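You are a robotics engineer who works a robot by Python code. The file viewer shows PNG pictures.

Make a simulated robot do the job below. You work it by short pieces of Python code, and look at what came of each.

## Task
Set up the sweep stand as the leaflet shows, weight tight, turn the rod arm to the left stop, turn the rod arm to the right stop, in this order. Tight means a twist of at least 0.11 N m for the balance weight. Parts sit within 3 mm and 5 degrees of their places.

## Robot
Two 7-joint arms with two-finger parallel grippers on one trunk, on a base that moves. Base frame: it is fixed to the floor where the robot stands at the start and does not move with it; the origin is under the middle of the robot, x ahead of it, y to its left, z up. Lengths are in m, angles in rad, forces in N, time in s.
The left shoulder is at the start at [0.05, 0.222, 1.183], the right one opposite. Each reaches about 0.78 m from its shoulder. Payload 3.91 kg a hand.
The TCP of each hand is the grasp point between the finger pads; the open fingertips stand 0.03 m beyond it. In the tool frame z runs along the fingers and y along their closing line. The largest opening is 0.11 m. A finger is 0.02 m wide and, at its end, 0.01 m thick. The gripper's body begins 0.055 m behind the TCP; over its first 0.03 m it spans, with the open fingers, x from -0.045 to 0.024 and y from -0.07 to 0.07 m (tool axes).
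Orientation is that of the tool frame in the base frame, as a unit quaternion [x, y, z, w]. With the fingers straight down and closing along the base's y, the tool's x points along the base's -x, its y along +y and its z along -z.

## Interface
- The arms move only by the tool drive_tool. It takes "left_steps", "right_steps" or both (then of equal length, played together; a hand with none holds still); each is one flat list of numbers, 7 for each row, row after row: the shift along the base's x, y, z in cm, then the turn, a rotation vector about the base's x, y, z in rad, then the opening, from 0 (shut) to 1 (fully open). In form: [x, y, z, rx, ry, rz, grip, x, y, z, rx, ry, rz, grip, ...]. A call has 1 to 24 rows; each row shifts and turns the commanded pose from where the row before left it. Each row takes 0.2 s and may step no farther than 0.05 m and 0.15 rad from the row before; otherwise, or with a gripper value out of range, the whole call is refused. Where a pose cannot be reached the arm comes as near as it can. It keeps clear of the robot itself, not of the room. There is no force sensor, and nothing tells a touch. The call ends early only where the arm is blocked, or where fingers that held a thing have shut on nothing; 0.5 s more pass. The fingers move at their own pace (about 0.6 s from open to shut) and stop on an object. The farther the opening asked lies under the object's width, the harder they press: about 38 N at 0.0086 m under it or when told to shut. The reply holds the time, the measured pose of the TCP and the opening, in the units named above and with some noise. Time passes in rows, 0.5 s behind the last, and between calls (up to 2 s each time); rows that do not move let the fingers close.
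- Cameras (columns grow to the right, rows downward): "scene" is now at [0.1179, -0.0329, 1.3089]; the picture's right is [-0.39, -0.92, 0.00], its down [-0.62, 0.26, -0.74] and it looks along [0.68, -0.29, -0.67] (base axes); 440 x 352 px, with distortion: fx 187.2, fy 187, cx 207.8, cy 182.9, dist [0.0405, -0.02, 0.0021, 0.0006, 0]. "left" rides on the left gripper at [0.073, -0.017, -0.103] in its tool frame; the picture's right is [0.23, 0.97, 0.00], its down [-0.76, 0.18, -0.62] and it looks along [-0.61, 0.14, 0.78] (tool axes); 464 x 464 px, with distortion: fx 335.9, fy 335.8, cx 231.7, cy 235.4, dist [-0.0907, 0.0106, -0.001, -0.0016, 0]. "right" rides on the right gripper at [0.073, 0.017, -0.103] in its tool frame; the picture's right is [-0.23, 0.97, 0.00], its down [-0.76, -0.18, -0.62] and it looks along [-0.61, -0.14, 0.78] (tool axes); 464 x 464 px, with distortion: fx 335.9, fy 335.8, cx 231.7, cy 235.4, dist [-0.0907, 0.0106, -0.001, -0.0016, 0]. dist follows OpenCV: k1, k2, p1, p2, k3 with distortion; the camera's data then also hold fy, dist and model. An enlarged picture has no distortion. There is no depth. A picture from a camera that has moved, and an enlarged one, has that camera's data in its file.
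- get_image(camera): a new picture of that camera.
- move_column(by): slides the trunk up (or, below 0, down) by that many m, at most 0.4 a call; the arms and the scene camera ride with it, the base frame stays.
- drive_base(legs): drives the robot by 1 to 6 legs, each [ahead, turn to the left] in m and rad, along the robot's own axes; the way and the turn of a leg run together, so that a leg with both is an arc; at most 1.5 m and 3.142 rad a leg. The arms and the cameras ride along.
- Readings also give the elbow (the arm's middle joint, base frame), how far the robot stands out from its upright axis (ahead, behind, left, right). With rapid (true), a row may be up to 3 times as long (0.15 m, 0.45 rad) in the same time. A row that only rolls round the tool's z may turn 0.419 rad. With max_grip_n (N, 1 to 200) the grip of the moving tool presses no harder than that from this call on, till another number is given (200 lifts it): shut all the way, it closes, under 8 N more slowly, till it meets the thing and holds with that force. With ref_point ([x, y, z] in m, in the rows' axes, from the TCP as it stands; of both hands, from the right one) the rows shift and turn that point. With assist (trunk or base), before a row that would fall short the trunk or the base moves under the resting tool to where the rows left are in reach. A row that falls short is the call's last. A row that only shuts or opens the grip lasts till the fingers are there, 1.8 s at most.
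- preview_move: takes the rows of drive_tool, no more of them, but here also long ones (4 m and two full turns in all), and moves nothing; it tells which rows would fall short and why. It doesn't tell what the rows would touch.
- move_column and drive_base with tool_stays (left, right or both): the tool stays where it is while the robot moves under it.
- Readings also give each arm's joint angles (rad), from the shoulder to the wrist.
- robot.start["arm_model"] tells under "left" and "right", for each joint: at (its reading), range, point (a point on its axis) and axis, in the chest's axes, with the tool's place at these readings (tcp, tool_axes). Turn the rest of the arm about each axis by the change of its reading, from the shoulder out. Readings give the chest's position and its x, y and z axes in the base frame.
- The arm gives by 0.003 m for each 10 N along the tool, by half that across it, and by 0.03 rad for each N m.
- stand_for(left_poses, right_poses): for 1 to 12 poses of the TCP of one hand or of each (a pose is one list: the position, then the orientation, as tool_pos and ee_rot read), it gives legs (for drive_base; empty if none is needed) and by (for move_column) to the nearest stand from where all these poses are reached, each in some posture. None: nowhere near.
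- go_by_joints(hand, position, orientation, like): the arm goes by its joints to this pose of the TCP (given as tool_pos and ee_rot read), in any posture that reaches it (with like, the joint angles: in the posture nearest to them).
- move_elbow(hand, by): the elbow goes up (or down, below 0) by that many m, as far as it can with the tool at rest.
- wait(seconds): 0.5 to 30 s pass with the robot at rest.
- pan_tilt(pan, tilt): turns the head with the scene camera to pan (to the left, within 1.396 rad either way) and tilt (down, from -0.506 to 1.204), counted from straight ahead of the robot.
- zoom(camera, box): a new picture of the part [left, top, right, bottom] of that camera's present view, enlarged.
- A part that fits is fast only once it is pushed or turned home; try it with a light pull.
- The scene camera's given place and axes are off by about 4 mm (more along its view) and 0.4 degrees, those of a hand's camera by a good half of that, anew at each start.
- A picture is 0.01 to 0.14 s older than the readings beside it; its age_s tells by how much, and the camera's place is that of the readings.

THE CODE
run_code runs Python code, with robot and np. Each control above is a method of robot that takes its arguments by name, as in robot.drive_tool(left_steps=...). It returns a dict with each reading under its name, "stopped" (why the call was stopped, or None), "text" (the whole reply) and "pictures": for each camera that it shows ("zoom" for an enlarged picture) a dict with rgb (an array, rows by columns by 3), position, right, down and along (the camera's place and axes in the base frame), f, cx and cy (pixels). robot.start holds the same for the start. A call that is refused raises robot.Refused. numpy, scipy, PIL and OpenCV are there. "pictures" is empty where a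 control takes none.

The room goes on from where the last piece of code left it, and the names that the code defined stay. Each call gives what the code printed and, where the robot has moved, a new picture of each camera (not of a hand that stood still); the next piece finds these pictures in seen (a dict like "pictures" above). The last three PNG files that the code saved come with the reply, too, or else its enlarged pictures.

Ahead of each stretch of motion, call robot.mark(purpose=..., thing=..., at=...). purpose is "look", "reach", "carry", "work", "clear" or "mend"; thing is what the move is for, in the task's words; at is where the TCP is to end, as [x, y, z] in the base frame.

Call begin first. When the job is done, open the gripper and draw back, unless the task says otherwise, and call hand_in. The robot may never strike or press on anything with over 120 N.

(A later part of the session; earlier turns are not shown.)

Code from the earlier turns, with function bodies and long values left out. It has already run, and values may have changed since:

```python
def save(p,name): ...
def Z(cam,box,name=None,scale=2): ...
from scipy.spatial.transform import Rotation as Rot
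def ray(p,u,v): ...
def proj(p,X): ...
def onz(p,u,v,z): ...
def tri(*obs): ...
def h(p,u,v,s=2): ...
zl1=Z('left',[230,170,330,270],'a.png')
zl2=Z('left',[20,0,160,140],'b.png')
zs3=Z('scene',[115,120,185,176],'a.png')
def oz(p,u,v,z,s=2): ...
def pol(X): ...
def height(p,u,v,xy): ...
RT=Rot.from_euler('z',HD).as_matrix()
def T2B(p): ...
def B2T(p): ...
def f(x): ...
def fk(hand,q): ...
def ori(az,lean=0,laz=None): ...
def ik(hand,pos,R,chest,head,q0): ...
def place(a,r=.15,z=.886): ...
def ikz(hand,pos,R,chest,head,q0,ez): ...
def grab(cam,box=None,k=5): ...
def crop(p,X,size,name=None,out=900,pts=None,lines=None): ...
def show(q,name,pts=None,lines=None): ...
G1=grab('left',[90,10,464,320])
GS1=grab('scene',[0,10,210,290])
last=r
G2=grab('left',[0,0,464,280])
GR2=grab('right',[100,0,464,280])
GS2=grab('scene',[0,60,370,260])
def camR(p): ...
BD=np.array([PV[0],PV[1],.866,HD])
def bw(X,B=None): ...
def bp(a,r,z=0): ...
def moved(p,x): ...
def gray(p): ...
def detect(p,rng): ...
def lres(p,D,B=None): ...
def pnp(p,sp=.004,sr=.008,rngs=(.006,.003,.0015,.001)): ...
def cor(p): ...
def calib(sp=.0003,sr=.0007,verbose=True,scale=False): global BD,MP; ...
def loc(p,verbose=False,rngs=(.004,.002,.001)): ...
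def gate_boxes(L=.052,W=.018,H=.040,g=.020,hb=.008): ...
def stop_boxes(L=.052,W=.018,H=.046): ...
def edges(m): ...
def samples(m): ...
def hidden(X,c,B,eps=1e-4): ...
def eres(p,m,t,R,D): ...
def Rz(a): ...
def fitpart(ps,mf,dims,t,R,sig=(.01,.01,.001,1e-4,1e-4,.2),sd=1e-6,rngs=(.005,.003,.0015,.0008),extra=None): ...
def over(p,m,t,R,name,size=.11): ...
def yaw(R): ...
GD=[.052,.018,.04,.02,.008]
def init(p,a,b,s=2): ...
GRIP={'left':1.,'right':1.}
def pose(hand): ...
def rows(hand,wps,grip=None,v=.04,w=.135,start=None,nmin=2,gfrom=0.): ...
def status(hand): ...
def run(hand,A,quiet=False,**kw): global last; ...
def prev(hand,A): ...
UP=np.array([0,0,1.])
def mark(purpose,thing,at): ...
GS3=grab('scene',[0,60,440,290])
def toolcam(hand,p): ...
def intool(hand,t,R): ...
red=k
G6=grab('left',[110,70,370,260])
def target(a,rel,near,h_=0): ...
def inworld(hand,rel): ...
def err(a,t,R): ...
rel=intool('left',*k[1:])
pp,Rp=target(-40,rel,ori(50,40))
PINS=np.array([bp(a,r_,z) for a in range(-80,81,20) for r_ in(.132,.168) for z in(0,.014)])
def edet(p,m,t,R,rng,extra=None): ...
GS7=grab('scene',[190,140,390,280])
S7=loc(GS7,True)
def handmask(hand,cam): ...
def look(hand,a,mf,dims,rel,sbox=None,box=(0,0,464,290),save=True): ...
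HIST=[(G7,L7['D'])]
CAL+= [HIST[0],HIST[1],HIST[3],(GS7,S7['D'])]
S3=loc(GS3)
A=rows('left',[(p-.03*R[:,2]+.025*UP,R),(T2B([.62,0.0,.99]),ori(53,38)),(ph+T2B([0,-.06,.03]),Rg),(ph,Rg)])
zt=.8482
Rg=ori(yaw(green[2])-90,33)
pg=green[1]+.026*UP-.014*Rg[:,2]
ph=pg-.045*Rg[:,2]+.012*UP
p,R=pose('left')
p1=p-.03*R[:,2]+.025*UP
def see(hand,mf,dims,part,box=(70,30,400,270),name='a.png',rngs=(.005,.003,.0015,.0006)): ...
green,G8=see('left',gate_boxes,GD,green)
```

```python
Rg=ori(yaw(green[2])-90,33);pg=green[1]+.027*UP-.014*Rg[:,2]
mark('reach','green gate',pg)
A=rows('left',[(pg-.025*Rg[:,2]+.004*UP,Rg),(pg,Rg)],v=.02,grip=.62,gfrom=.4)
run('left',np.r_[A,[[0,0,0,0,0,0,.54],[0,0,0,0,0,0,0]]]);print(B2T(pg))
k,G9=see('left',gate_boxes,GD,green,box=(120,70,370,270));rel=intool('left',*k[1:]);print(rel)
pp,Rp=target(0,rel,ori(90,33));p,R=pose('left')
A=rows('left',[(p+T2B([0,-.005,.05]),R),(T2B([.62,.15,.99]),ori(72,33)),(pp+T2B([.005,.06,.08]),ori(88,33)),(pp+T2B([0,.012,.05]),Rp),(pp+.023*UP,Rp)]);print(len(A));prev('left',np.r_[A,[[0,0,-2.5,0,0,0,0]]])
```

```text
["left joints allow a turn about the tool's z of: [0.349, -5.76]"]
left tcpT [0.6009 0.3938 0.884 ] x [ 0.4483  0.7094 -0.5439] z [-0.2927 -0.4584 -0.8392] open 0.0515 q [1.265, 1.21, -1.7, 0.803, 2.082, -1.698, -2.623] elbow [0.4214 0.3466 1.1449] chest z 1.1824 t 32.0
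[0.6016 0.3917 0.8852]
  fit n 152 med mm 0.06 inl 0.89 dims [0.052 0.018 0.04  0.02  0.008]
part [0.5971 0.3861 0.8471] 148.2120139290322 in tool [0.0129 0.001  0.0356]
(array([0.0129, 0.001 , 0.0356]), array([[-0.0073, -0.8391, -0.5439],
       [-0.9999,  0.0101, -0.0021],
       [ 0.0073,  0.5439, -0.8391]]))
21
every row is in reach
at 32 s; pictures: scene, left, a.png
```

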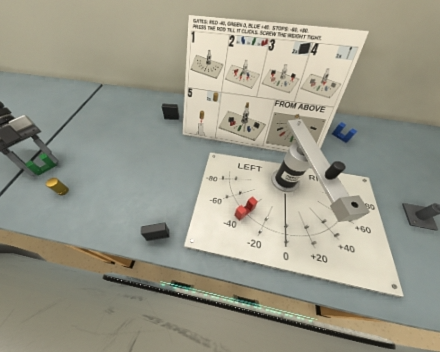

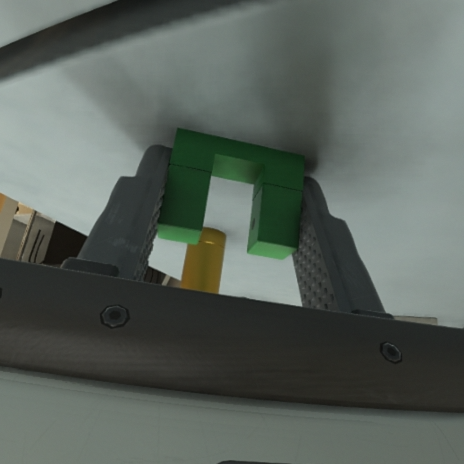

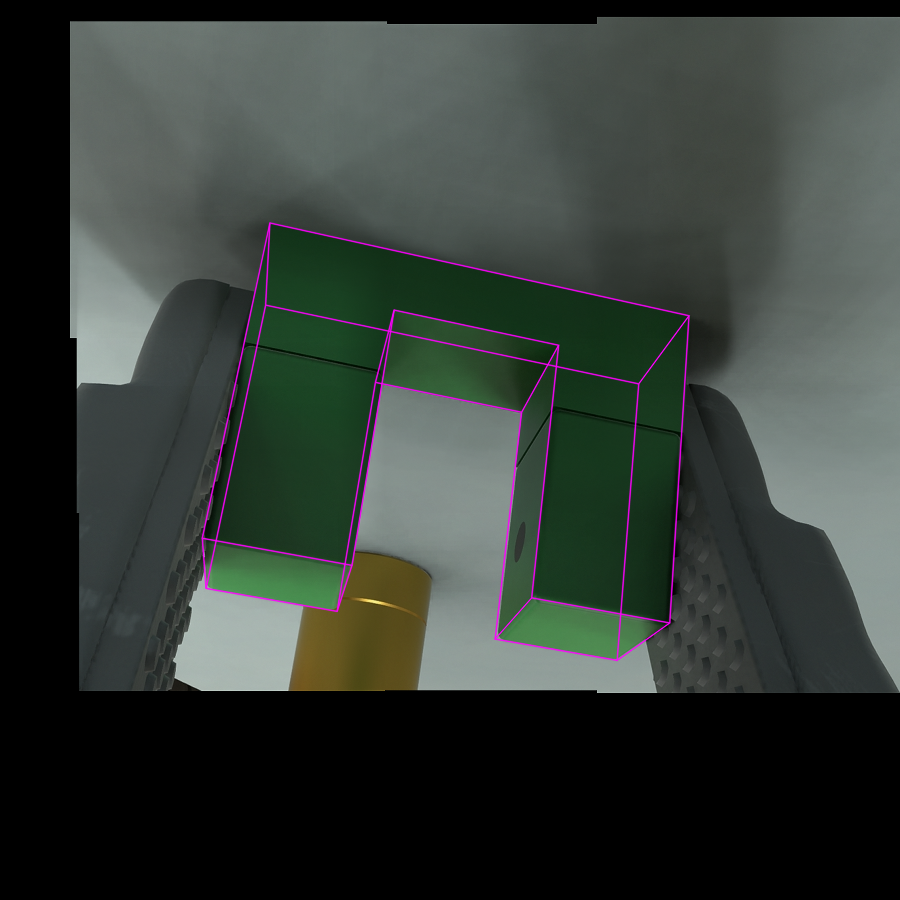

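```python
L1,L2,R2,S1,S2=[loc(p) for p in(G1,G2,GR2,GS1,GS2)]
c1=crop(L1,(900,780),2000);c2=crop(S1,(600,400),800);c3=crop(R2,(1000,700),1900);c4=crop(L2,(1000,900),1500)
def pol(X):
    d=X-BD[:3]; return np.array([np.linalg.norm(d[:2]),(np.degrees(np.arctan2(d[1],d[0])-BD[3]))%360-180,d[2]])
for n,o in dict(hole=[(c1,550,494),(c2,453,510),(c3,741,402)],topL=[(c1,560,447),(c2,469,541),(c3,785,325)],topR=[(c1,500,496),(c2,512,490),(c3,674,388)],lowL=[(c1,547,421),(c2,501,612),(c3,742,305)],inL=[(c1,600,491),(c2,394,530),(c3,808,415)],rodtop=[(c2,732,110),(c3,61,804)],holdertop=[(c2,771,360),(c3,116,651)],stud=[(c4,218,374),(c2,3,422)]).items():
    X,e=tri(*o);print(n,B2T(X),pol(X),np.round(e,4))
    if n=='hole':HOLE=X
    if n=='rodtop':RODTOP=X
crop(S3,bw(bp(20,.05,.14))[0],700,'a.png')
def boxpts(lo,hi,d=.005):
    g=np.stack(np.meshgrid(*[np.linspace(a,b,max(2,int((b-a)/d)+1)) for a,b in zip(lo,hi)],indexing='ij'),-1).reshape(-1,3);return g[((g==lo)|(g==hi)).any(1)]
def cyl(c,r,z0,z1): return np.array([[c[0]+r*np.cos(a),c[1]+r*np.sin(a),z] for a in np.linspace(0,6.28,16) for z in np.linspace(z0,z1,max(2,int((z1-z0)/.005)))])
def armpts(a): return bw(np.r_[boxpts([-.075,-.015,.138],[.135,.015,.146]),boxpts([.135,-.015,.126],[.165,.015,.156]),cyl([.09,0],.011,.146,.19),cyl([0,0],.03,0,.125)]@Rz(np.radians(180+a)).T)
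def partpts(a,H=.04): return bw(boxpts([.124,-.009,0],[.176,.009,H])@Rz(np.radians(180+a)).T)
lf=boxpts([0,-.42,0],[.003,0,.30],.01)@Rot.from_euler('y',.54).as_matrix().T+[.815,.045,.848]
ENV={'arm':armpts(20),'red':partpts(-40),'leaflet':lf@RT.T,'rod':cyl(RODTOP,.01,.85,RODTOP[2]),'pins':bw(PINS)}
def handboxes(hand,o):
    s=-1 if hand=='left' else 1;o=o/2
    return {'f1':([-.011,o,-.06],[.011,o+.015,.031]),'f2':([-.011,-o-.015,-.06],[.011,-o,.031]),'body':([-.045,-.07,-.125],[.026,.07,-.055]),'wrist':([-.048,-.048,-.23],[.048,.048,-.125]),'cam':([.03,s*.02-.022,-.15],[.105,s*.02+.022,-.09])}
def clear(hand,A,start=None,skip=()):
    p,R=start or pose(hand);best={}
    for i,row in enumerate(A):
        for _ in range(3):
            p=p+np.array(row[:3])/300;R=Rot.from_rotvec(np.array(row[3:6])/3).as_matrix()@R
            for n,P in ENV.items():
                if n in skip: continue
                X=(P-p)@R
                for b,(lo,hi) in handboxes(hand,max(row[6]*.11,last[hand+'_opening'] if row[6]==0 else 0)).items():
                    d=np.linalg.norm(np.maximum(0,np.maximum(np.array(lo)-X,X-np.array(hi))),axis=1).min()
                    if n not in best or d<best[n][0]: best[n]=(round(float(d),4),b,i)
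    print({n:v for n,v in best.items() if v[0]<.06})
clear('left',np.r_[A,[[0,0,-2.5,0,0,0,0]]])
```

```text
hole [ 0.5463 -0.3338  1.0176] [ 0.1496 19.85    0.1578] [0.0002 0.0002 0.0001]
topL [ 0.526  -0.3245  1.02  ] [ 0.1663 14.4508  0.1603] [0.0011 0.0007 0.0004]
topR [ 0.5376 -0.354   1.0177] [ 0.1654 25.416   0.158 ] [0.0004 0.0005 0.0003]
lowL [ 0.527 -0.324  0.988] [ 0.1652 14.3895  0.1282] [0.0005 0.0006 0.0003]
inL [ 0.5543 -0.3137  1.018 ] [ 0.1362 13.0162  0.1582] [0.0002 0.0002 0.0001]
rodtop [ 0.6572 -0.6037  1.0189] [ 0.3219 84.7538  0.1591] [0.0003 0.0003]
holdertop [ 0.6581 -0.6047  0.8951] [ 0.3228 84.9163  0.0353] [0.0004 0.0004]
stud [ 0.7417 -0.2643  1.0078] [   0.0577 -160.784     0.1481] [0.001 0.001]
{'arm': (0.0147, 'body', 20), 'red': (0.0298, 'body', 21), 'pins': (0.0067, 'f1', 21)}
at 32 s; pictures: a.png
```

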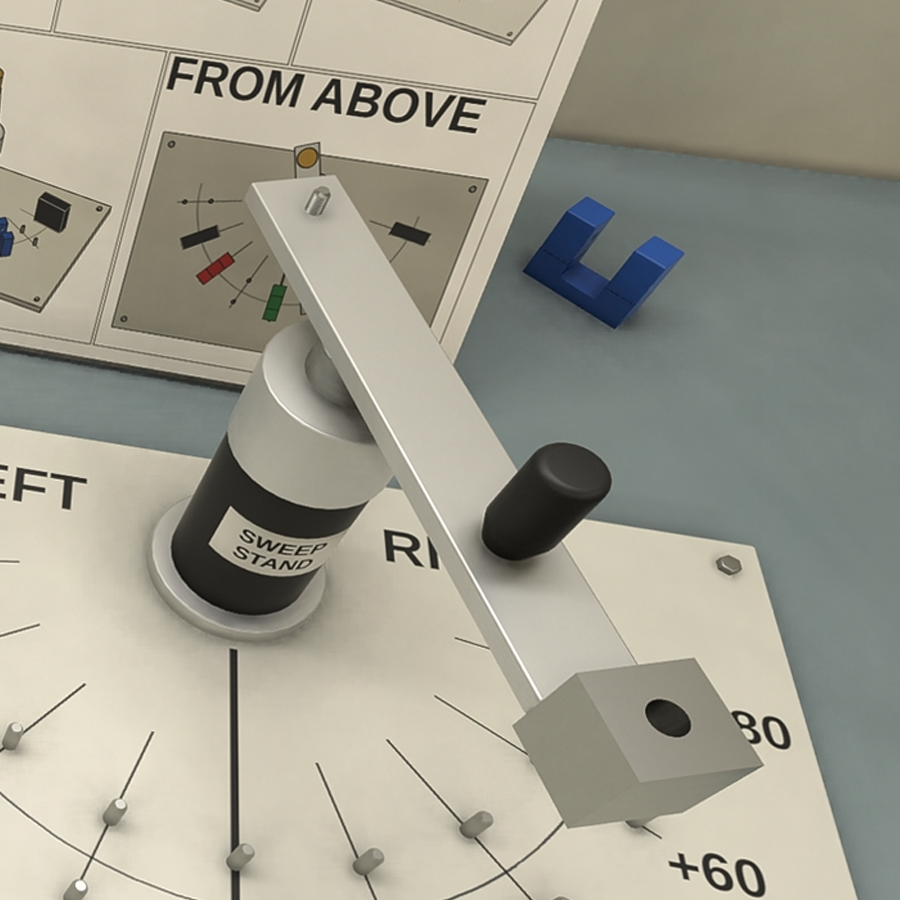

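```python
mark('carry','green gate',pp);run('left',A)
k,e,w,ps=look('left',0,gate_boxes,GD,rel,[190,140,390,280])
```

```text
["left joints allow a turn about the tool's z of: [5.76, -3.316]"]
left tcpT [ 0.5386 -0.2759  0.9213] x [ 0.0119  0.8408 -0.5412] z [-0.0085 -0.5412 -0.8409] open 0.0515 q [1.405, 0.162, -1.787, 1.988, 1.129, -0.873, 0.353] elbow [0.5994 0.1025 1.128 ] chest z 1.1818 t 36.6
pnp [-0.0009 -0.0003  0.0015 -0.002   0.0002  0.0003] 115 7e-05
pnp [-0.0001  0.0001  0.0007  0.0001  0.0005 -0.0006] 143 0.0001
  fit n 149 med mm 0.068 inl 0.91 dims [0.052 0.018 0.04  0.02  0.008]
   radial, tangential, up mm [-0.2   2.7  24.47] rot deg [-0.21  0.24  0.11]
   in camera [ 0.0027 -0.0347  0.1408]
  fit n 150 med mm 0.034 inl 0.89 dims [0.0518 0.0185 0.0397 0.02   0.008 ]
   radial, tangential, up mm [-0.18  2.32 24.74] rot deg [-0.84  0.26  0.21]
at 37 s; pictures: scene, left, b.png, a.png
```

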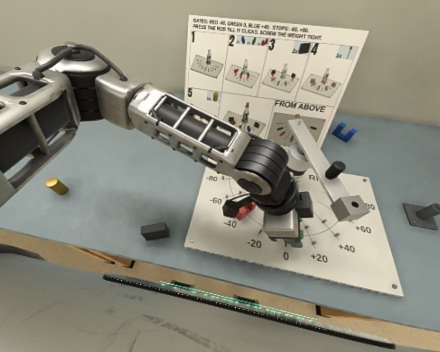

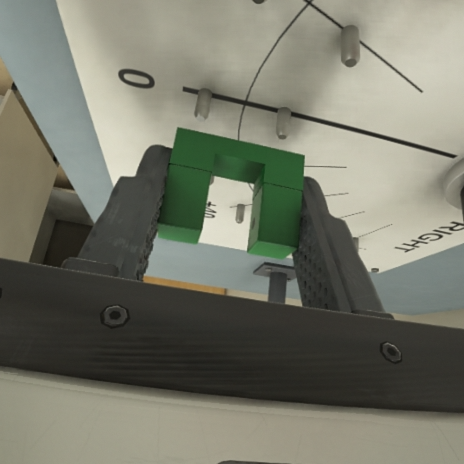

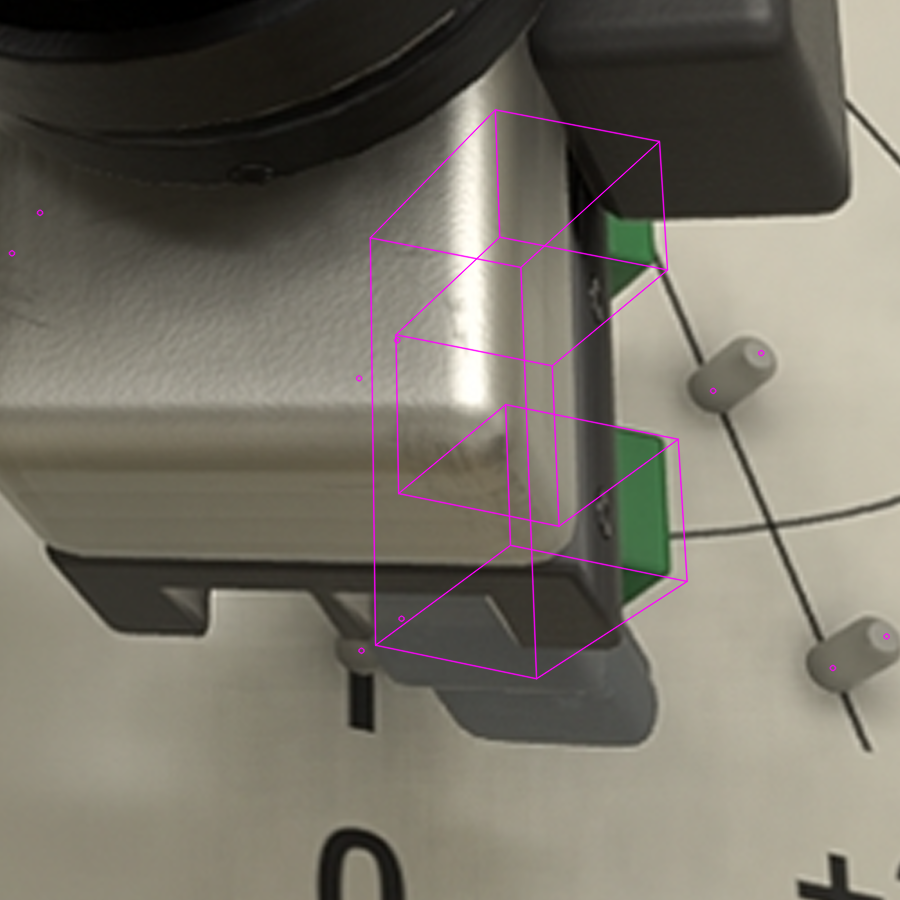

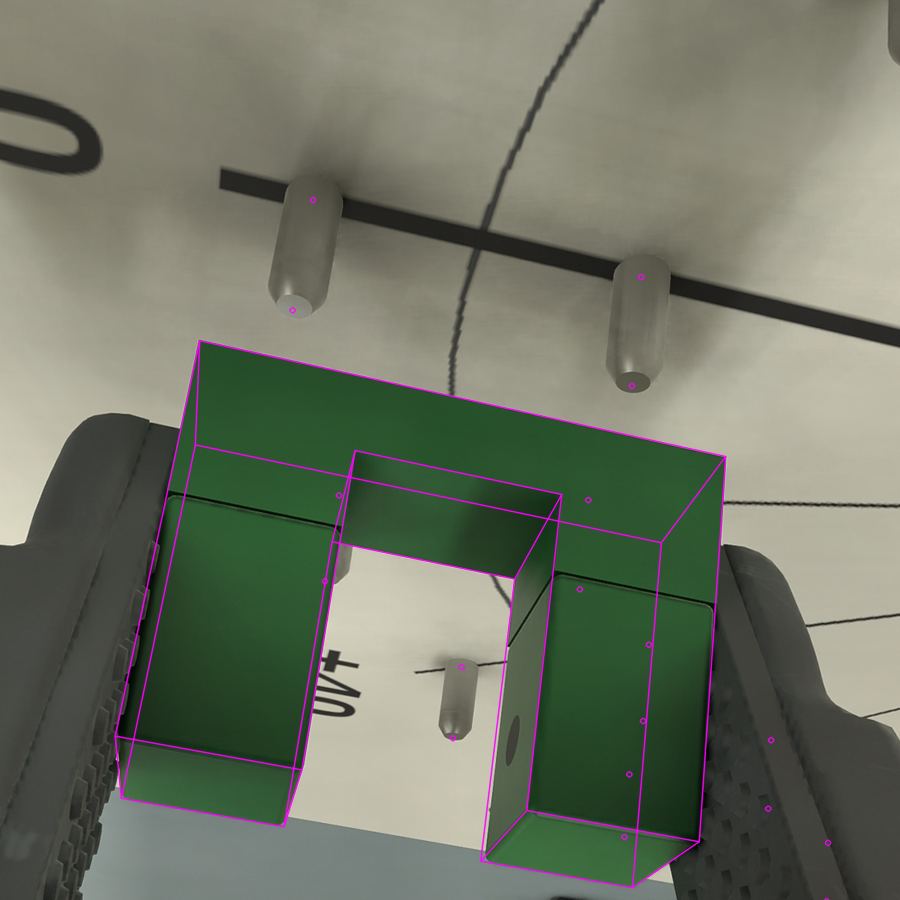

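```python
def rt(a,r_,t_): return Rz(BD[3]+np.radians(180+a))@np.array([r_,t_,0])
d=rt(0,.015,-.19)
mark('carry','green gate',pp)
run('left',[[d[0],d[1],-.5,0,0,0,0],[0,0,-.4,0,0,0,0],[0,0,-.3,0,0,0,0],[0,0,-.3,0,0,0,0]])
k,e,w,ps=look('left',0,gate_boxes,GD,rel)
```

```text
["left joints allow a turn about the tool's z of: [5.585, -3.316]"]
left tcpT [ 0.539  -0.2746  0.9057] x [ 0.0119  0.8408 -0.5412] z [-0.0085 -0.5412 -0.8409] open 0.0515 q [1.372, 0.168, -1.812, 1.974, 1.091, -0.853, 0.346] elbow [0.602  0.1063 1.1172] chest z 1.1818 t 37.7
pnp [-0.001  -0.0002 -0.0006 -0.0018  0.0015  0.0005] 108 8e-05
  fit n 137 med mm 0.059 inl 0.93 dims [0.052 0.018 0.04  0.02  0.008]
   radial, tangential, up mm [-0.02  0.57  8.51] rot deg [-0.23  0.3   0.17]
   in camera [ 0.0027 -0.0347  0.1408]
at 38 s; pictures: scene, left, a.png
```

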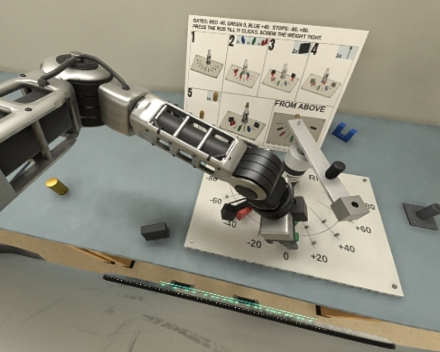

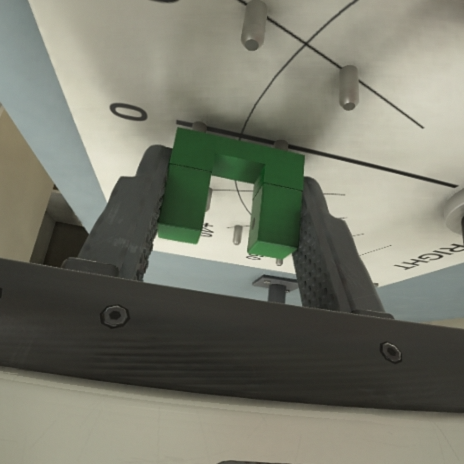

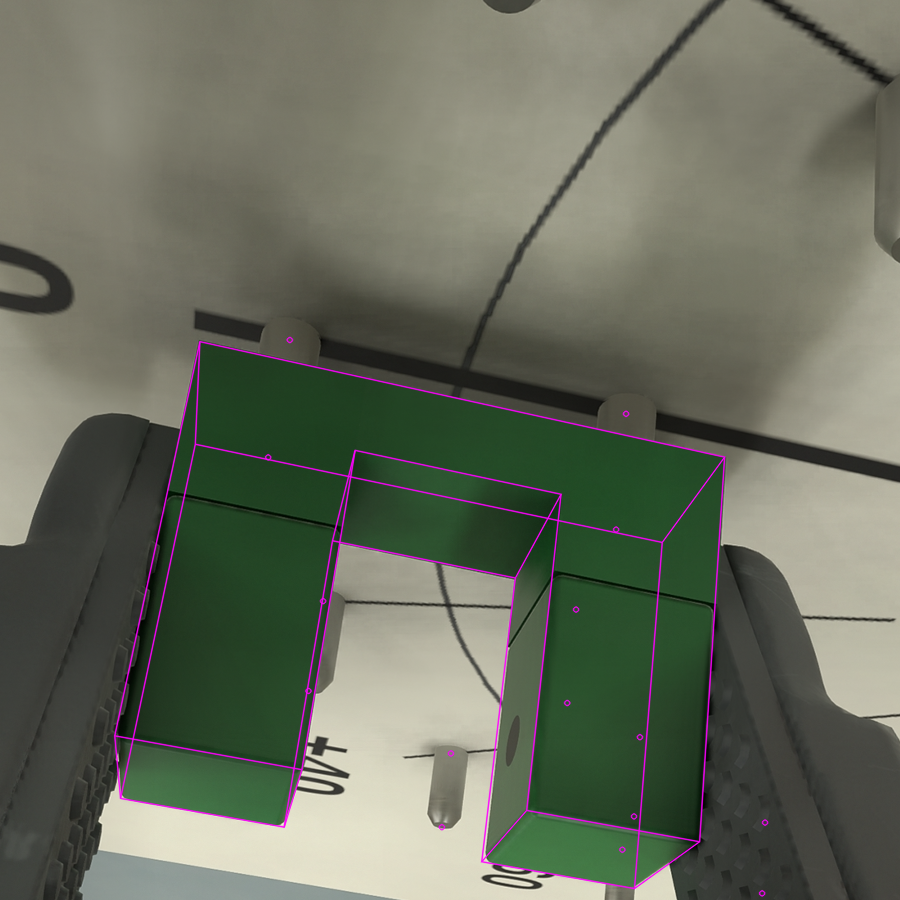

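```python
mark('work','green gate',pp)
run('left',[[0,0,-.45,0,0,0,0],[0,0,-.45,0,0,0,0],[0,0,-.27,0,0,0,0]])
k,e,w,ps=look('left',0,gate_boxes,GD,rel)
if e[2]<0:
    run('left',[[0,0,.2,0,0,0,0],[0,0,.17,0,0,0,0]])
    k,e,w,ps=look('left',0,gate_boxes,GD,rel)
```

```text
["left joints allow a turn about the tool's z of: [5.236, -3.316]"]
left tcpT [ 0.5376 -0.274   0.895 ] x [ 0.0106  0.8383 -0.5452] z [-0.0088 -0.5451 -0.8383] open 0.0515 q [1.349, 0.166, -1.826, 1.958, 1.07, -0.838, 0.339] elbow [0.5982 0.1073 1.1129] chest z 1.1819 t 38.6
pnp [-0.0015 -0.0013  0.0001 -0.0023  0.0003  0.0016] 109 7e-05
  fit n 149 med mm 0.054 inl 0.92 dims [0.052 0.018 0.04  0.02  0.008]
   radial, tangential, up mm [-0.02  1.01 -1.02] rot deg [-0.03  0.19  0.03]
   in camera [ 0.0027 -0.0347  0.1409]
["left joints allow a turn about the tool's z of: [5.411, -3.316]"]
left tcpT [ 0.5382 -0.2748  0.8973] x [ 0.0124  0.8402 -0.5422] z [-0.0069 -0.5421 -0.8403] open 0.0515 q [1.353, 0.164, -1.824, 1.96, 1.072, -0.845, 0.342] elbow [0.597  0.1066 1.1124] chest z 1.1817 t 39.3
pnp [-0.0001 -0.0014 -0.0007 -0.0023  0.0022  0.001 ] 109 7e-05
  fit n 147 med mm 0.061 inl 0.85 dims [0.052 0.018 0.04  0.02  0.008]
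   radial, tangential, up mm [-0.24  0.91 -0.69] rot deg [-0.26  0.25  0.25]
   in camera [ 0.0027 -0.0347  0.141 ]
at 39 s; pictures: scene, left, a.png
```

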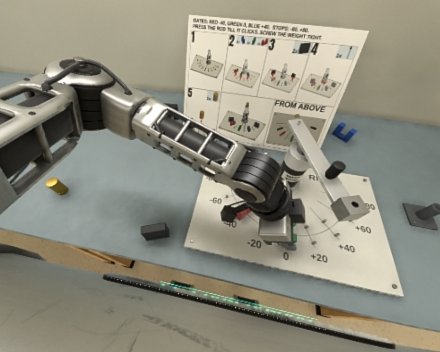

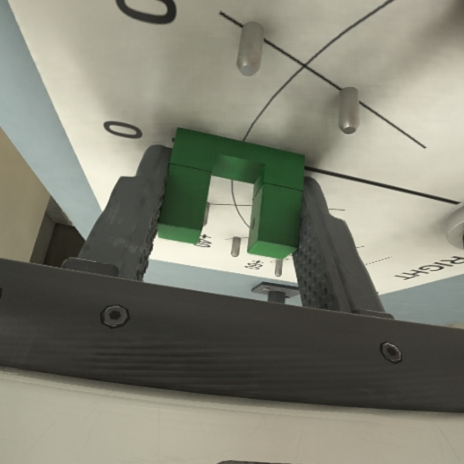

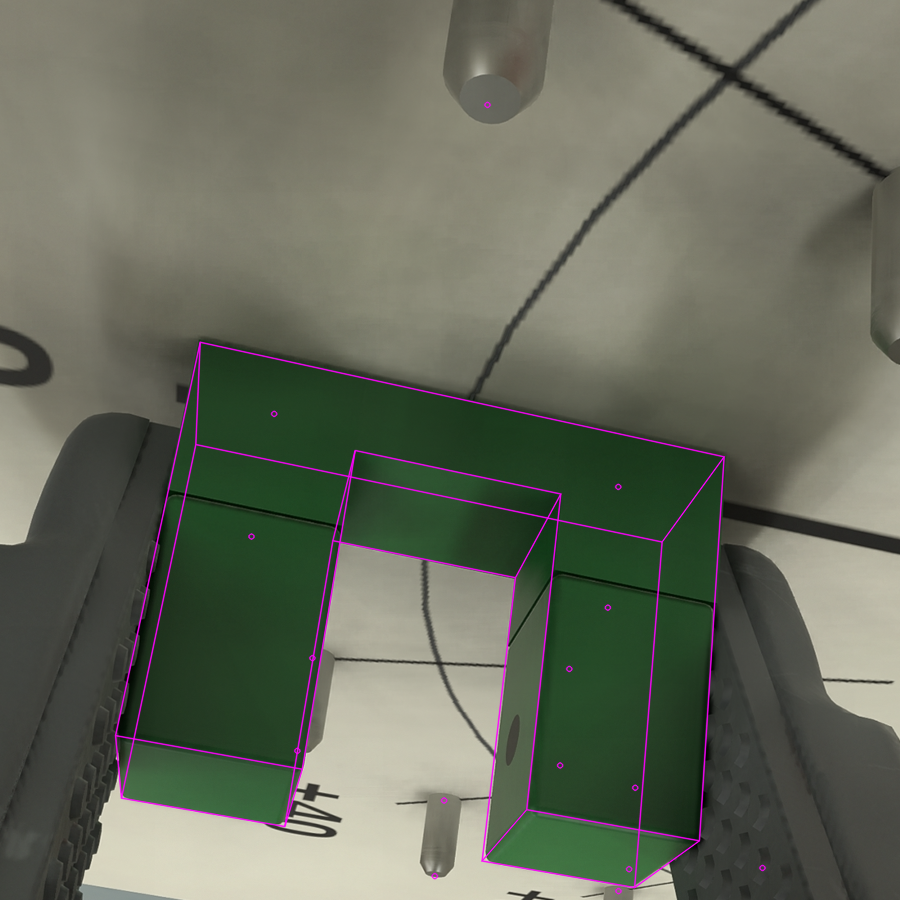

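```python
ENV['green']=partpts(0)
SD=[.052,.018,.05]
S3=loc(GS3)
stopF=fitpart([S3,S2,cor(zs3)],stop_boxes,SD,*init(cor(zs3),(681,358),(823,344)),sig=(.01,.01,.0005,1e-4,1e-4,.2),sd=.002);print('stopF',B2T(stopF[1]),yaw(stopF[2]))
stopN=fitpart([cor(zl2),S2,S3],stop_boxes,SD,*init(cor(zl2),(776,428),(527,378)),sig=(.01,.01,.002,1e-4,1e-4,.2),sd=.002);print('stopN',B2T(stopN[1]),yaw(stopN[2]))
blue=fitpart([S1,S2,S3],gate_boxes,GD,*init(c2,(306,412),(389,401),1),sig=(.01,.01,.001,1e-4,1e-4,.2));print('blue',B2T(blue[1]),yaw(blue[2]))
ca=crop(L2,T2B([.86,.06,.9]),800,'a.png',lines=edges(stopF[0])@stopF[2].T+stopF[1]);cb=crop(S3,T2B([.86,.06,.9]),400,'b.png',lines=edges(stopF[0])@stopF[2].T+stopF[1])
```

```text
fit n 220 med mm 0.153 inl 0.75 dims [0.0516 0.0178 0.0487]
stopF [0.8881 0.1037 0.8473] -82.46484064176083
  fit n 205 med mm 0.254 inl 0.61 dims [0.0513 0.0171 0.0511]
stopN [0.4779 0.0051 0.8436] -68.23687156163577
  fit n 489 med mm 0.166 inl 0.62 dims [0.052 0.018 0.04  0.02  0.008]
blue [ 0.9077 -0.4622  0.8462] -130.26565475966856
at 39 s; pictures: a.png, b.png
```

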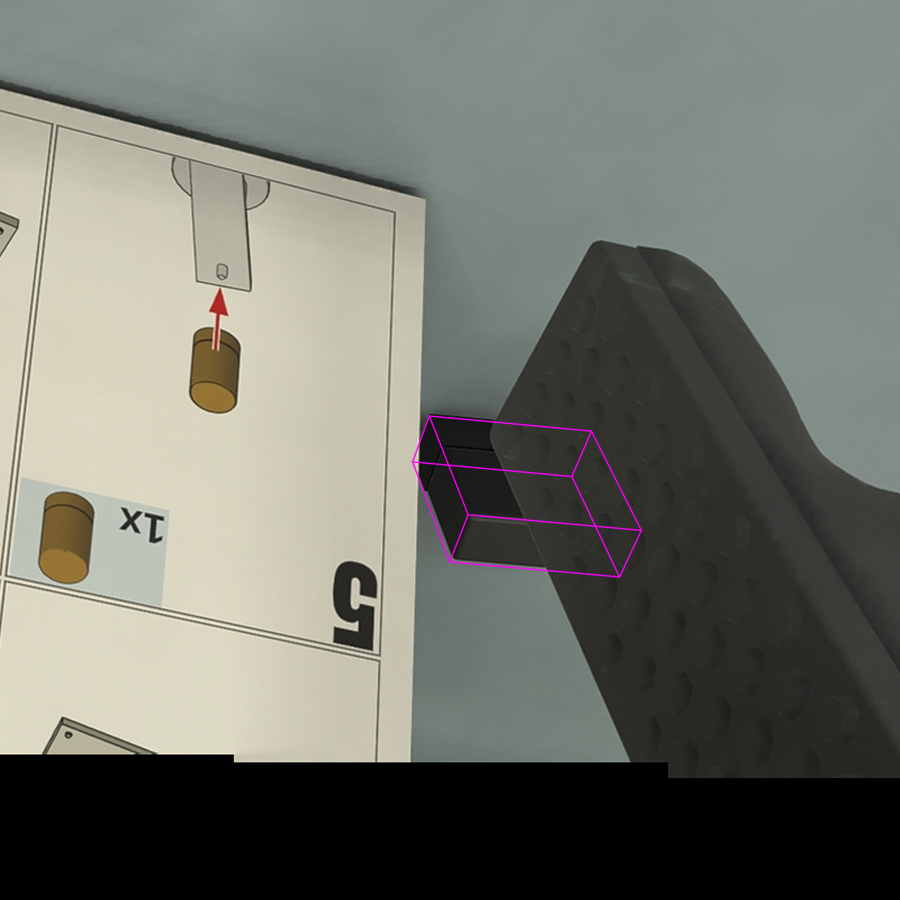

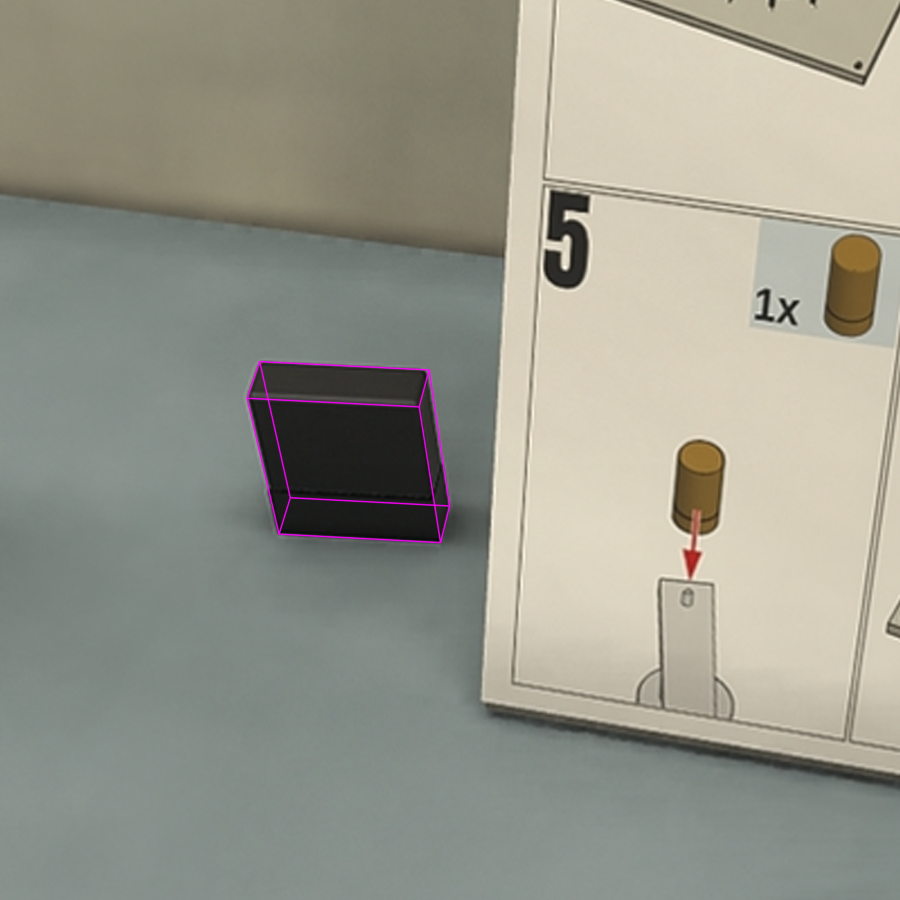

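```python
a=B2T(tri((ca,426,199),(cb,481,701))[0]);b=B2T(tri((ca,395,212),(cb,513,682))[0]);c=B2T(tri((ca,380,656),(cb,544,184))[0]);print(a,b,c)
print('right corner',B2T(tri((c1,558,679),(c3,529,729),(c4,65,307))[0]))
tl=np.arctan2(c[0]-b[0],c[2]-b[2]);print(np.degrees(tl))
lf=boxpts([0,-.424,0],[.004,0,.30],.005)@Rot.from_euler('y',tl).as_matrix().T+a;ENV['leaflet']=lf@RT.T
for nm,Rq,o,hh in[('ends40',ori(187.5,40),.6,.034),('ends45',ori(187.5,45),.6,.032),('thick10',ori(97.5,10),.4,.036)]:
    pq=stopF[1]+hh*UP-.014*Rq[:,2];print(nm,'wrist dist',np.linalg.norm(B2T(pq-.19*Rq[:,2])-[.308,.072,1.182]))
    clear('left',[[*(5*Rq[:,2]),0,0,0,o]],start=(pq-.05*Rq[:,2],Rq))
bx=blue[2][:,0]
for ln in(35,40,45):
    Rb=ori(49.7,ln,229.7);pb=blue[1]+.017*bx+.025*UP-.015*Rb[:,2]
    rb=(Rb.T@(blue[1]-pb),Rb.T@blue[2]);pq,Rq=target(40,rb,ori(40,ln,220))
    print(ln,'wrist dist',np.linalg.norm(B2T(pb-.19*Rb[:,2])-[.313,-.372,1.182]),np.linalg.norm(B2T(pq-.19*Rq[:,2]+.024*UP)-[.313,-.372,1.182]))
    clear('right',[[*(5*Rb[:,2]),0,0,0,.4]],start=(pb-.05*Rb[:,2],Rb));clear('right',[[0,0,-3,0,0,0,.3]],start=(pq+.03*UP,Rq))
    prev('right',rows('right',[(T2B([.78,-.52,1.1]),ori(80,20,229.7)),(pb-.05*Rb[:,2],Rb),(pb,Rb)]))
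```

```text
[0.8101 0.0417 0.8535] [0.8129 0.0321 0.8601] [0.8779 0.0304 0.9726]
right corner [ 0.7994 -0.3776  0.8515]
30.035267586301945
ends40 wrist dist 0.47288387862456954
{'leaflet': (0.0, 'body', 0)}
ends45 wrist dist 0.4650581829685116
{'leaflet': (0.0, 'body', 0)}
thick10 wrist dist 0.5874972372092441
{'leaflet': (0.0268, 'body', 0)}
35 wrist dist 0.561529332556779 0.2101662630965803
{}
{'arm': (0.0271, 'body', 0), 'pins': (0.0165, 'f1', 0)}
right hand would fall short: row 19, 20, 21 (row 19: joint 1, 2 at its end (1 is at the shoulder); short by 0.029 m and 0.07 rad; another posture of the arm reaches the last pose; with assist the robot looks for a place from which the rows are in reach)
40 wrist dist 0.5600016462655759 0.2123592498040307
{}
{'arm': (0.0336, 'body', 0), 'pins': (0.0165, 'f1', 0)}
right hand would fall short: row 19, 20, 21 (row 19: joint 1, 2 at its end (1 is at the shoulder); short by 0.031 m and 0.087 rad; another posture of the arm reaches the last pose; with assist the robot looks for a place from which the rows are in reach)
45 wrist dist 0.5596704041006572 0.2168669898664128
{'rod': (0.0487, 'wrist', 0)}
{'arm': (0.0401, 'body', 0), 'pins': (0.0165, 'f1', 0)}
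right hand would fall short: row 19, 20, 21 (row 19: joint 1, 2 at its end (1 is at the shoulder); short by 0.033 m and 0.105 rad; another posture of the arm reaches the last pose; with assist the robot looks for a place from which the rows are in reach)
at 39 s; pictures: scene
```

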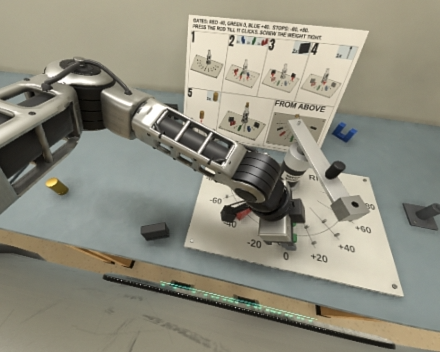

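```python
p,R=pose('left');p1=p-.03*R[:,2]+.015*UP;p2=T2B([.76,.17,1.03])
A=np.r_[[[0,0,-.15,0,0,0,0],[0,0,0,0,0,0,.58],[0,0,0,0,0,0,.64]]];GRIP['left']=.64
A=np.r_[A,rows('left',[(p1,R),(p1+T2B([.015,.07,.05]),R),(p2,ori(100,15))],grip=.42,gfrom=.4)];clear('left',A)
mark('clear','green gate',p2);run('left',A)
def chestpose(): 
    C=np.array(last['chest axes']);return np.array(last['chest position']),np.arctan2(C[0,1],C[0,0])
Rb=ori(49.7,35,229.7);pb=blue[1]+.017*bx+.026*UP-.015*Rb[:,2];phb=pb-.045*Rb[:,2]+.03*UP
ch,hd=chestpose()
def jpath(hand,q1,n=20):
    ch,hd=chestpose();q0=np.array(last[hand+'_joint angles']);C=Rz(hd);T=[]
    for s in np.linspace(0,1,n+1):
        t,Q,P=fk(hand,q0+s*(q1-q0));T.append((C@t+ch,C@Q,P@C.T+ch))
    A=[[*((b[0]-a[0])*100),*Rot.from_matrix(b[1]@a[1].T).as_rotvec(),GRIP[hand]] for a,b in zip(T,T[1:])];clear(hand,A,start=T[0][:2])
    for t in T[::4]: print('   ',B2T(t[0]),B2T(t[1][:,2]),B2T(t[2][3]))
for ez in(1.12,1.17):
    qb,e_,P=ikz('right',phb,Rb,ch,hd,np.array([1.5,.8,-1.8,1.,-1.5,1.,0]),ez);print(qb,e_,B2T(P[3]));jpath('right',qb)
```

```text
{'arm': (0.0211, 'body', 3), 'red': (0.0307, 'cam', 0), 'pins': (0.0068, 'f2', 0), 'green': (0.0, 'f2', 0)}
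["left joints allow a turn about the tool's z of: [1.92, -4.014]"]
left tcpT [0.7587 0.1698 1.0292] x [-0.1734  0.9501 -0.2594] z [ 0.0379 -0.2567 -0.9657] open 0.0474 q [1.71, 1.007, -1.674, 1.435, 1.864, -1.457, -0.99] elbow [0.4775 0.313  1.2034] chest z 1.1805 t 43.8
[ 1.2435  0.8514 -1.1957  0.9331 -1.3401  1.1403 -0.9252] 2.1105189135887244e-10 [ 0.5156 -0.5809  1.12  ]
{'leaflet': (0.0555, 'f2', 19), 'rod': (0.0166, 'body', 12)}
    [ 0.5207 -0.4578  1.1658] [-0.0002 -0.0014 -1.    ] [ 0.3249 -0.6538  1.2752]
    [ 0.5907 -0.495   1.1566] [ 0.1333  0.346  -0.9287] [ 0.325  -0.6674  1.214 ]
    [ 0.6647 -0.5283  1.1163] [ 0.2535  0.5467 -0.798 ] [ 0.3516 -0.6661  1.1585]
    [ 0.74   -0.5347  1.0528] [ 0.3196  0.6177 -0.7185] [ 0.3991 -0.6502  1.1201]
    [ 0.8105 -0.5168  0.9891] [ 0.3427  0.5844 -0.7355] [ 0.4577 -0.6209  1.1065]
    [ 0.8745 -0.5014  0.9513] [ 0.371   0.4374 -0.8192] [ 0.5156 -0.5809  1.12  ]
[ 1.5439  0.8633 -1.826   0.933  -0.8893  0.9578 -1.0282] 1.0417949470482015e-11 [ 0.5223 -0.5828  1.17  ]
{'leaflet': (0.0542, 'f2', 19), 'rod': (0.0225, 'body', 13)}
    [ 0.5207 -0.4578  1.1658] [-0.0002 -0.0014 -1.    ] [ 0.3249 -0.6538  1.2752]
    [ 0.5841 -0.4812  1.1453] [ 0.0599  0.4338 -0.899 ] [ 0.3239 -0.6676  1.213 ]
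    [ 0.6588 -0.4942  1.0971] [ 0.1461  0.6845 -0.7142] [ 0.3549 -0.6657  1.1595]
    [ 0.735  -0.4831  1.0297] [ 0.2059  0.757  -0.6201] [ 0.4086 -0.649   1.1302]
    [ 0.8047 -0.4709  0.9677] [ 0.2585  0.6833 -0.6829] [ 0.4699 -0.6201  1.1337]
    [ 0.8745 -0.5014  0.9513] [ 0.371   0.4374 -0.8192] [ 0.5223 -0.5828  1.17  ]
at 44 s; pictures: scene, left
```

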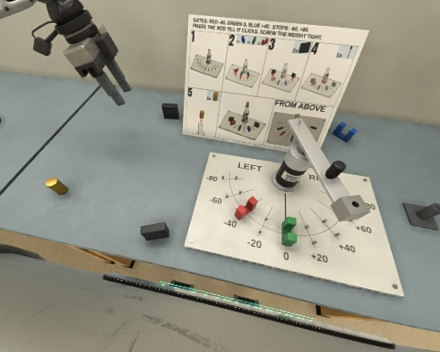

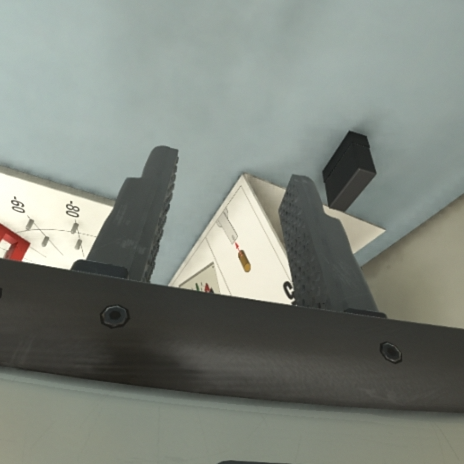

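```python
pm=T2B([.81,-.50,1.08]);Rm=ori(60,30,229.7)
for ez in(1.16,1.2):
    qb,e_,P=ikz('right',pm,Rm,ch,hd,np.array([1.5,.8,-1.8,1.,-1.5,1.,0]),ez);print(qb,e_,B2T(P[3]));jpath('right',qb)
for ez in(1.1,1.15,1.2):
    q_,e_,P=ikz('right',pb,Rb,ch,hd,qb,ez);s=np.linspace(0,1,30)[:,None];print(q_,e_,B2T(P[3]),np.linalg.norm(P[3]*(1-s)+P[5]*s-RODTOP,axis=1).min())
```

```text
[ 1.3848  1.0514 -1.0644  1.3348 -1.4487  1.449  -0.7761] 5.675702803280685e-10 [ 0.4766 -0.6194  1.16  ]
{}
    [ 0.5207 -0.4578  1.1658] [-0.0002 -0.0014 -1.    ] [ 0.3249 -0.6538  1.2752]
    [ 0.5709 -0.4923  1.1633] [ 0.1226  0.2304 -0.9654] [ 0.3199 -0.666   1.2259]
    [ 0.6255 -0.5193  1.1445] [ 0.2202  0.3886 -0.8947] [ 0.3389 -0.6684  1.1811]
    [ 0.686  -0.527   1.1163] [ 0.274   0.4696 -0.8393] [ 0.3774 -0.6609  1.1511]
    [ 0.7492 -0.516   1.0908] [ 0.2972  0.4709 -0.8306] [ 0.4268 -0.6441  1.1432]
    [ 0.81 -0.5   1.08] [ 0.3234  0.3813 -0.866 ] [ 0.4766 -0.6194  1.16  ]
[ 1.6915  1.0927 -1.5329  1.3348 -1.2471  1.296  -0.8115] 1.4230998055049248e-10 [ 0.4682 -0.6248  1.2   ]
{}
    [ 0.5207 -0.4578  1.1658] [-0.0002 -0.0014 -1.    ] [ 0.3249 -0.6538  1.2752]
    [ 0.5688 -0.4868  1.158 ] [ 0.0969  0.2739 -0.9569] [ 0.3171 -0.6659  1.2268]
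    [ 0.6248 -0.505   1.1355] [ 0.1806  0.4613 -0.8686] [ 0.3372 -0.6685  1.1845]
    [ 0.6874 -0.5043  1.1063] [ 0.2271  0.5462 -0.8063] [ 0.378  -0.6616  1.1617]
    [ 0.7509 -0.4943  1.0831] [ 0.2596  0.5239 -0.8112] [ 0.4266 -0.6464  1.1666]
    [ 0.81 -0.5   1.08] [ 0.3234  0.3813 -0.866 ] [ 0.4682 -0.6248  1.2   ]
[ 1.2051  0.7075 -1.3124  0.7234 -1.23    1.0155 -1.0623] 1.7540835851099684e-12 [ 0.5388 -0.5478  1.1   ] 0.07289623849185405
[ 1.4849  0.6794 -2.0868  0.7233 -0.5308  0.8423 -1.2403] 1.1781680410834041e-11 [ 0.5547 -0.5423  1.15  ] 0.09603583559252457
[ 1.6138  0.584  -2.5456  0.7244 -0.0196  0.802  -1.4315] 9.371477213119953e-05 [ 0.5687 -0.5234  1.175 ] 0.11196375332983503
at 44 s; pictures: none, as the robot has not moved
```

```python
mark('reach','blue gate',pb)
last=robot.go_by_joints(hand='right',position=[float(x) for x in pm],orientation=[float(x) for x in Rot.from_matrix(Rm).as_quat()],like=[float(x) for x in qb]);print(last['stopped']);status('right')
if not last['stopped'] and np.abs(np.array(last['right_joint angles'])-qb).max()<.5:
    A=rows('right',[(phb,Rb)],grip=.38,v=.035);clear('right',A);run('right',A)
    blue2,GR3=see('right',gate_boxes,GD,blue,box=(90,60,380,310))
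```

```text
None
right tcpT [ 0.8106 -0.4998  1.0803] x [0.4159 0.7663 0.4897] z [ 0.3196  0.381  -0.8676] open 0.1099 q [1.703, 1.089, -1.545, 1.332, -1.243, 1.3, -0.81] elbow [ 0.4681 -0.6281  1.1999] chest z 1.1792 t 47.7
{}
["right joints allow a turn about the tool's z of: [4.189, -2.094]"]
right tcpT [ 0.8751 -0.5024  0.9515] x [0.5296 0.6201 0.5788] z [ 0.3759  0.4401 -0.8155] open 0.042 q [1.393, 0.88, -1.511, 0.948, -1.122, 1.035, -0.955] elbow [ 0.5155 -0.5861  1.1432] chest z 1.1792 t 49.4
  fit n 142 med mm 0.078 inl 0.87 dims [0.052 0.018 0.04  0.02  0.008]
part [ 0.9094 -0.4583  0.8454] -130.39866210185863 in tool [-0.0159 -0.0025  0.1188]
at 49 s; pictures: scene, right, a.png
```

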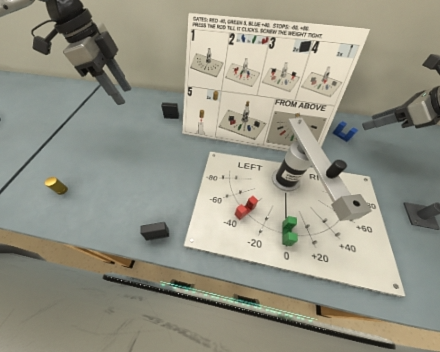

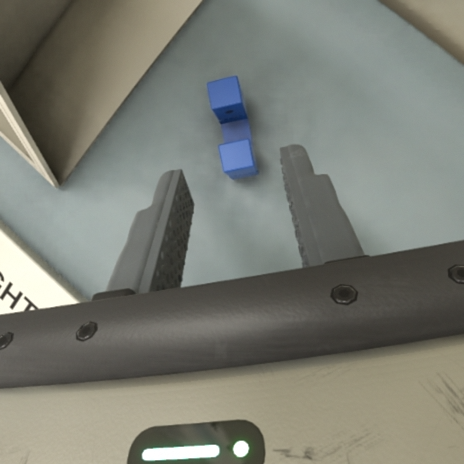

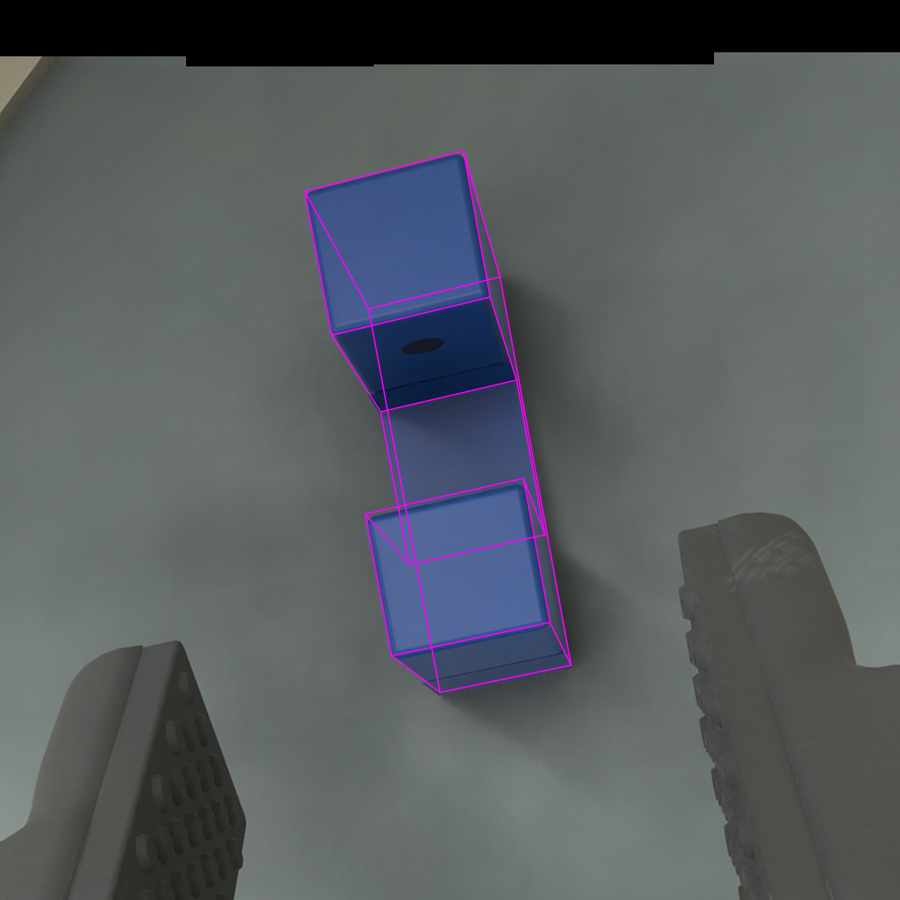

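```python
blue=blue2;bx=blue[2][:,0];az=yaw(blue[2])+180
b0=blue[1].copy();b0[2]=.847
Rb=ori(az,35,az+180);pb=b0+.016*bx+.026*UP-.015*Rb[:,2]
mark('reach','blue gate',pb)
run('right',rows('right',[(pb-.025*Rb[:,2]+.008*UP,Rb),(pb,Rb)],v=.025,grip=.31,gfrom=.4));print(B2T(pb))
k,GR4=see('right',gate_boxes,GD,blue,box=(140,40,330,270))
```

```text
["right joints allow a turn about the tool's z of: [4.189, -1.92]"]
right tcpT [ 0.8925 -0.4747  0.8846] x [0.5305 0.6259 0.5716] z [ 0.3704  0.4354 -0.8205] open 0.0359 q [1.276, 0.716, -1.494, 0.752, -1.103, 0.96, -1.051] elbow [ 0.5402 -0.5497  1.1116] chest z 1.1792 t 50.5
[ 0.8935 -0.4771  0.8853]
  fit n 144 med mm 0.048 inl 0.84 dims [0.052 0.018 0.04  0.02  0.008]
part [ 0.9098 -0.4587  0.849 ] -130.4338731126562 in tool [-0.0012  0.0028  0.0426]
at 51 s; pictures: scene, right, a.png
```

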